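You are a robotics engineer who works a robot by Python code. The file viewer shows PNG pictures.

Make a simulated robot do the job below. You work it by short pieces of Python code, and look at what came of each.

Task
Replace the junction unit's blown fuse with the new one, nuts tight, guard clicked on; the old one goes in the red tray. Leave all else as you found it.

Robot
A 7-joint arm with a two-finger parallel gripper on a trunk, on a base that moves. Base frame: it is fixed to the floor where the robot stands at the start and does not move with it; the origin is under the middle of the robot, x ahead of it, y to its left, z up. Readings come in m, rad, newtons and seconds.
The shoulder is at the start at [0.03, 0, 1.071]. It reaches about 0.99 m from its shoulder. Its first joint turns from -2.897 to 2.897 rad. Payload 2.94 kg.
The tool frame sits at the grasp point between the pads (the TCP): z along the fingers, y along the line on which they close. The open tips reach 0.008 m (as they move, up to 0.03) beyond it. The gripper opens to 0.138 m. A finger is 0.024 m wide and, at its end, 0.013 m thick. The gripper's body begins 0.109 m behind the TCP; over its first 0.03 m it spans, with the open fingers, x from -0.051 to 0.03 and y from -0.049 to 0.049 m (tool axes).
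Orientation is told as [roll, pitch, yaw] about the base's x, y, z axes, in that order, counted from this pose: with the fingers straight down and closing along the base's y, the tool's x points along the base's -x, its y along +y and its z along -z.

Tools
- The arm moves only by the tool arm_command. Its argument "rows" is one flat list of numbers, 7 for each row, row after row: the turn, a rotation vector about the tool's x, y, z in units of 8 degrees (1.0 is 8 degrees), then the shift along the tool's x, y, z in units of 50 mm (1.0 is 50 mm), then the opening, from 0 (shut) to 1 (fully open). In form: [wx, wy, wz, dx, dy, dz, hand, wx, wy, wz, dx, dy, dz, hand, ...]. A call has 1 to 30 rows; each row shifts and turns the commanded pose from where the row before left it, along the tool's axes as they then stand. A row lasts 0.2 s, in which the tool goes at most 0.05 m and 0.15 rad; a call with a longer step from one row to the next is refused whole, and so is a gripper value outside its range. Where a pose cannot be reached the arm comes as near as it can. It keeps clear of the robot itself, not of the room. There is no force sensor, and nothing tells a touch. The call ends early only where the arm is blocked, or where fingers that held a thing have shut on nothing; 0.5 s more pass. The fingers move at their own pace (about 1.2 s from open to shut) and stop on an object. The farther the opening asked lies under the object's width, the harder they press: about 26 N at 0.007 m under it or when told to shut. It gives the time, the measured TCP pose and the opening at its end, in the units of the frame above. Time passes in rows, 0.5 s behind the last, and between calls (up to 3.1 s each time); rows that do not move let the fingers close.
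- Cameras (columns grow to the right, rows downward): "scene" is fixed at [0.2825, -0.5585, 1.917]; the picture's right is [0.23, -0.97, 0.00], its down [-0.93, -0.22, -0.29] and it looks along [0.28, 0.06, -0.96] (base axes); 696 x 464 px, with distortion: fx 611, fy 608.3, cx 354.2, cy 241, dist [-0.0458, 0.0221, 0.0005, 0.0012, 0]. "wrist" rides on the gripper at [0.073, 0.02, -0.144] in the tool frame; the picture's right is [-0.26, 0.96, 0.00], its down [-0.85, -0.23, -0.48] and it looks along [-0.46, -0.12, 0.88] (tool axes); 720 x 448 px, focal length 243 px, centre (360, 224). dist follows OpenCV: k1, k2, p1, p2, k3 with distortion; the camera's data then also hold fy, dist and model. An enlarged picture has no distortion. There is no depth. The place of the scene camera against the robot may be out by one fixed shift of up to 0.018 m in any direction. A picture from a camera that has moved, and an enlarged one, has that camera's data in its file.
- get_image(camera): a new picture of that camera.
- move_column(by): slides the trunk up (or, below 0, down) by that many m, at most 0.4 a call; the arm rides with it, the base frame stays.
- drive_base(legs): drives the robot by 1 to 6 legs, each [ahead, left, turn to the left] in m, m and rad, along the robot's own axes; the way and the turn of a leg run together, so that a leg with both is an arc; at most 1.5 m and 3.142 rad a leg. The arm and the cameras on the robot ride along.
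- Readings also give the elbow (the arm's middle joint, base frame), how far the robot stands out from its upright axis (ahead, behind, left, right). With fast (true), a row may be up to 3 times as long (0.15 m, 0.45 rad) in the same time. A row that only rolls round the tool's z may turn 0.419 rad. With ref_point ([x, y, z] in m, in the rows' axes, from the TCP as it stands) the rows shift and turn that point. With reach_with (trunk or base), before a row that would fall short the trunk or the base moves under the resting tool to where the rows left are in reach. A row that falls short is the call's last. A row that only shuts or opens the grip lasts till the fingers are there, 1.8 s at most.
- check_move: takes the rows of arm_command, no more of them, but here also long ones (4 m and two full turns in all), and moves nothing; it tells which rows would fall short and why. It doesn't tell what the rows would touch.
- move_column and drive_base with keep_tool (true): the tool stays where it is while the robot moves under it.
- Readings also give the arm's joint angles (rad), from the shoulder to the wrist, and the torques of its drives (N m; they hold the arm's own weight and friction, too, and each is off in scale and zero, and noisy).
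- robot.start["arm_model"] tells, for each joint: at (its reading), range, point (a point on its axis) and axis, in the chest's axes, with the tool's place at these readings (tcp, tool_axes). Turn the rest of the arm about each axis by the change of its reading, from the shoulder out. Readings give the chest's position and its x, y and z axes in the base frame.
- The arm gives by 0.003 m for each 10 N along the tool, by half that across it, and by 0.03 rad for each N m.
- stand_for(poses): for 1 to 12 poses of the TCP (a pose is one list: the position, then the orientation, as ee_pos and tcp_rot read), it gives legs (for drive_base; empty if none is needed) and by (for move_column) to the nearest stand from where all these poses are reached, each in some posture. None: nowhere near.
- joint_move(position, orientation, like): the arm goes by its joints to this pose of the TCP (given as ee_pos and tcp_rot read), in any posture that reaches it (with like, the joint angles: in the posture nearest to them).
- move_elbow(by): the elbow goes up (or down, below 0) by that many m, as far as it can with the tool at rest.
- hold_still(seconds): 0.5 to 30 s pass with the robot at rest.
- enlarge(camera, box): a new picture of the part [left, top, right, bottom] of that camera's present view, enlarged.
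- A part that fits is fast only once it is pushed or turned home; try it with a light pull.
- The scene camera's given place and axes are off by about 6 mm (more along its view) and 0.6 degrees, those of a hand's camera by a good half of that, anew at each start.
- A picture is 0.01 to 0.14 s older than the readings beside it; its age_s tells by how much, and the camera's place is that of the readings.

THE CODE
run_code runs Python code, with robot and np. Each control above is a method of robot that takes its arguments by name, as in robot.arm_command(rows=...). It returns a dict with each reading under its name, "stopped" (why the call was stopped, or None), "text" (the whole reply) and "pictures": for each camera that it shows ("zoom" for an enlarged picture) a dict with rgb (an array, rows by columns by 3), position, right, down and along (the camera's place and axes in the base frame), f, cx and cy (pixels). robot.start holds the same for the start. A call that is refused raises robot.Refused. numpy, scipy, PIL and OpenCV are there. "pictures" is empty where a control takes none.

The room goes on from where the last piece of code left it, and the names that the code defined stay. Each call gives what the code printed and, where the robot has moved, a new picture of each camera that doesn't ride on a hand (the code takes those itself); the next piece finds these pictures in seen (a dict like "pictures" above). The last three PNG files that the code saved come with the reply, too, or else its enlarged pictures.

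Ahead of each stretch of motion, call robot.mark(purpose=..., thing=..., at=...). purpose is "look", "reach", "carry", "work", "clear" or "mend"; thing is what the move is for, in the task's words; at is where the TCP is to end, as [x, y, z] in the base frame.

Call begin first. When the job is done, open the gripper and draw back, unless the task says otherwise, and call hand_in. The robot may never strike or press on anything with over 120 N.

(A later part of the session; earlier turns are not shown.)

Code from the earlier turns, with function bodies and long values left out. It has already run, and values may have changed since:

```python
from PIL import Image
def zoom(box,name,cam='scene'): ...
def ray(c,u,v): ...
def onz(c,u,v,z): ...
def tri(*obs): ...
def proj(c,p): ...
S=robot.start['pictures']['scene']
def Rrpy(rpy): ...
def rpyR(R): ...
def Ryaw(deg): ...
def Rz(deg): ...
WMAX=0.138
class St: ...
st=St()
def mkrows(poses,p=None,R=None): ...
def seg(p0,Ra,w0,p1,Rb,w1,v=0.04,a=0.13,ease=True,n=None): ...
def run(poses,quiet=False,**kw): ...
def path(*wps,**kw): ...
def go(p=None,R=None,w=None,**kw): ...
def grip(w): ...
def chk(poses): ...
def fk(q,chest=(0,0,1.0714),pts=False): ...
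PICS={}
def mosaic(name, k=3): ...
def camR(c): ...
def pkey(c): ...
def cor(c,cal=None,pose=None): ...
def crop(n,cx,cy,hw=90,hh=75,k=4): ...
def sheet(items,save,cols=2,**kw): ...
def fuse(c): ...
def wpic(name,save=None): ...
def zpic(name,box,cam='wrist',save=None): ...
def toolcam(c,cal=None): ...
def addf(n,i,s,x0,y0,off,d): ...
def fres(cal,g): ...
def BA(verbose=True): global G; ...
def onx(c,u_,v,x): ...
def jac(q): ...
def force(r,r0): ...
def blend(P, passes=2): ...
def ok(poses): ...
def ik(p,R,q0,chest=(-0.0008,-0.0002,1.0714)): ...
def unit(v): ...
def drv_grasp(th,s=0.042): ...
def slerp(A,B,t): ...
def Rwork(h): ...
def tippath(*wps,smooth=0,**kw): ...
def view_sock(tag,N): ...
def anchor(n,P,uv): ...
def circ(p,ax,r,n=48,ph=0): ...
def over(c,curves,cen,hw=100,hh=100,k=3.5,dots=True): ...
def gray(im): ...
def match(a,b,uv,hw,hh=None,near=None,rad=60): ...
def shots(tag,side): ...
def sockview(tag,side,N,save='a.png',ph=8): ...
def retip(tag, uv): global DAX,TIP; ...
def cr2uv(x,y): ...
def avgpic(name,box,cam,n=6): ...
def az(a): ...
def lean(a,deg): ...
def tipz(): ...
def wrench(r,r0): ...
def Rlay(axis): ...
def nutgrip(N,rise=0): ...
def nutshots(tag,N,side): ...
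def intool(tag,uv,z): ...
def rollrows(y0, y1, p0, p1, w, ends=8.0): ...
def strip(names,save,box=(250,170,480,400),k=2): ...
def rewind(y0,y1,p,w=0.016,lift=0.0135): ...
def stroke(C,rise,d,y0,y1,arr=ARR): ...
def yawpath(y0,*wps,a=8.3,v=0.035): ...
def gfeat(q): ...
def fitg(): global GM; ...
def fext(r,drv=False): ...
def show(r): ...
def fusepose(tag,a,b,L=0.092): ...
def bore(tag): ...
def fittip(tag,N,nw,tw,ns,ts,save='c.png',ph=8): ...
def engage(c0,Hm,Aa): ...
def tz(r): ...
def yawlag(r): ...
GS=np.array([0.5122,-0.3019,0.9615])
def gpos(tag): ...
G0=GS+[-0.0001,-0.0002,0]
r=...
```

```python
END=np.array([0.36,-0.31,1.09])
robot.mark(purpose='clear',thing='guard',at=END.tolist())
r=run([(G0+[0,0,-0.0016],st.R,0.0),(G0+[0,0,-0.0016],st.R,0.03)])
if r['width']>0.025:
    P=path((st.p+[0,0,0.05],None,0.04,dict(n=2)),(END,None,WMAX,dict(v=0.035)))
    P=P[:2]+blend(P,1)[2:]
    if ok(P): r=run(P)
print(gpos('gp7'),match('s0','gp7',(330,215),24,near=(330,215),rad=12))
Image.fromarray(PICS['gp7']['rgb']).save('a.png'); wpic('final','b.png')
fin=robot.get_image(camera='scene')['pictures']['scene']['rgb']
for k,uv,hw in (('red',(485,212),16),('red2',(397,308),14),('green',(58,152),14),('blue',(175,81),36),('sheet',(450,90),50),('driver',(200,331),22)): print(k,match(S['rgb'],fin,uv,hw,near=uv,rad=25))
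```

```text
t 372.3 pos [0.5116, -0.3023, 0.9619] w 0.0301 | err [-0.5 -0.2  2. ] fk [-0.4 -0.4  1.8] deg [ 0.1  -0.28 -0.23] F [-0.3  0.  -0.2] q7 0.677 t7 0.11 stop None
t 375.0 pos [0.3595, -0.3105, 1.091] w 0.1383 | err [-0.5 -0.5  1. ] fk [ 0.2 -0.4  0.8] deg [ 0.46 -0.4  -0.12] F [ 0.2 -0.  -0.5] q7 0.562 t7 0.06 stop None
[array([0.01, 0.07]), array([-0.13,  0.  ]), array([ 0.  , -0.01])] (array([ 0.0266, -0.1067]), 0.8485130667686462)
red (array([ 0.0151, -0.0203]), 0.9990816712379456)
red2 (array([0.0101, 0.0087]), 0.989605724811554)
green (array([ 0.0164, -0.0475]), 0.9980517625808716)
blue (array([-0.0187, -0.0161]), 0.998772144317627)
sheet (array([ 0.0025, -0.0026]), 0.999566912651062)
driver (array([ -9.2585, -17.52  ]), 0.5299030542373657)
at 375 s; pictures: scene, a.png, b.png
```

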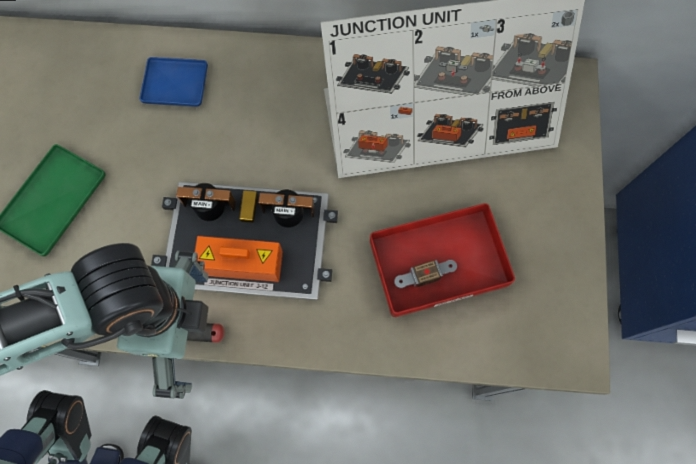

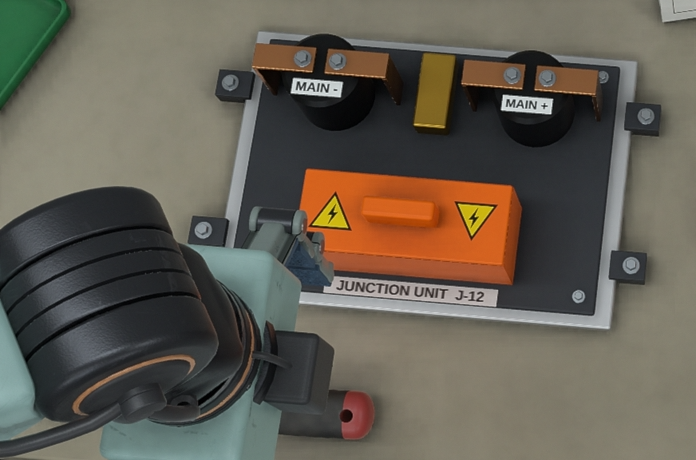

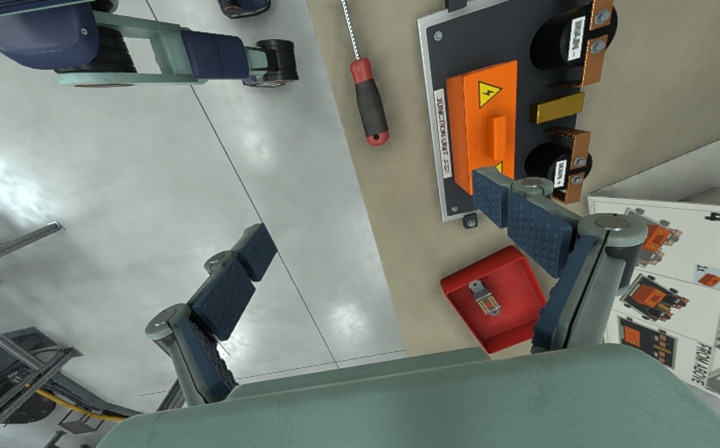

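Request:
hand_in()

```text
Handed in.
```

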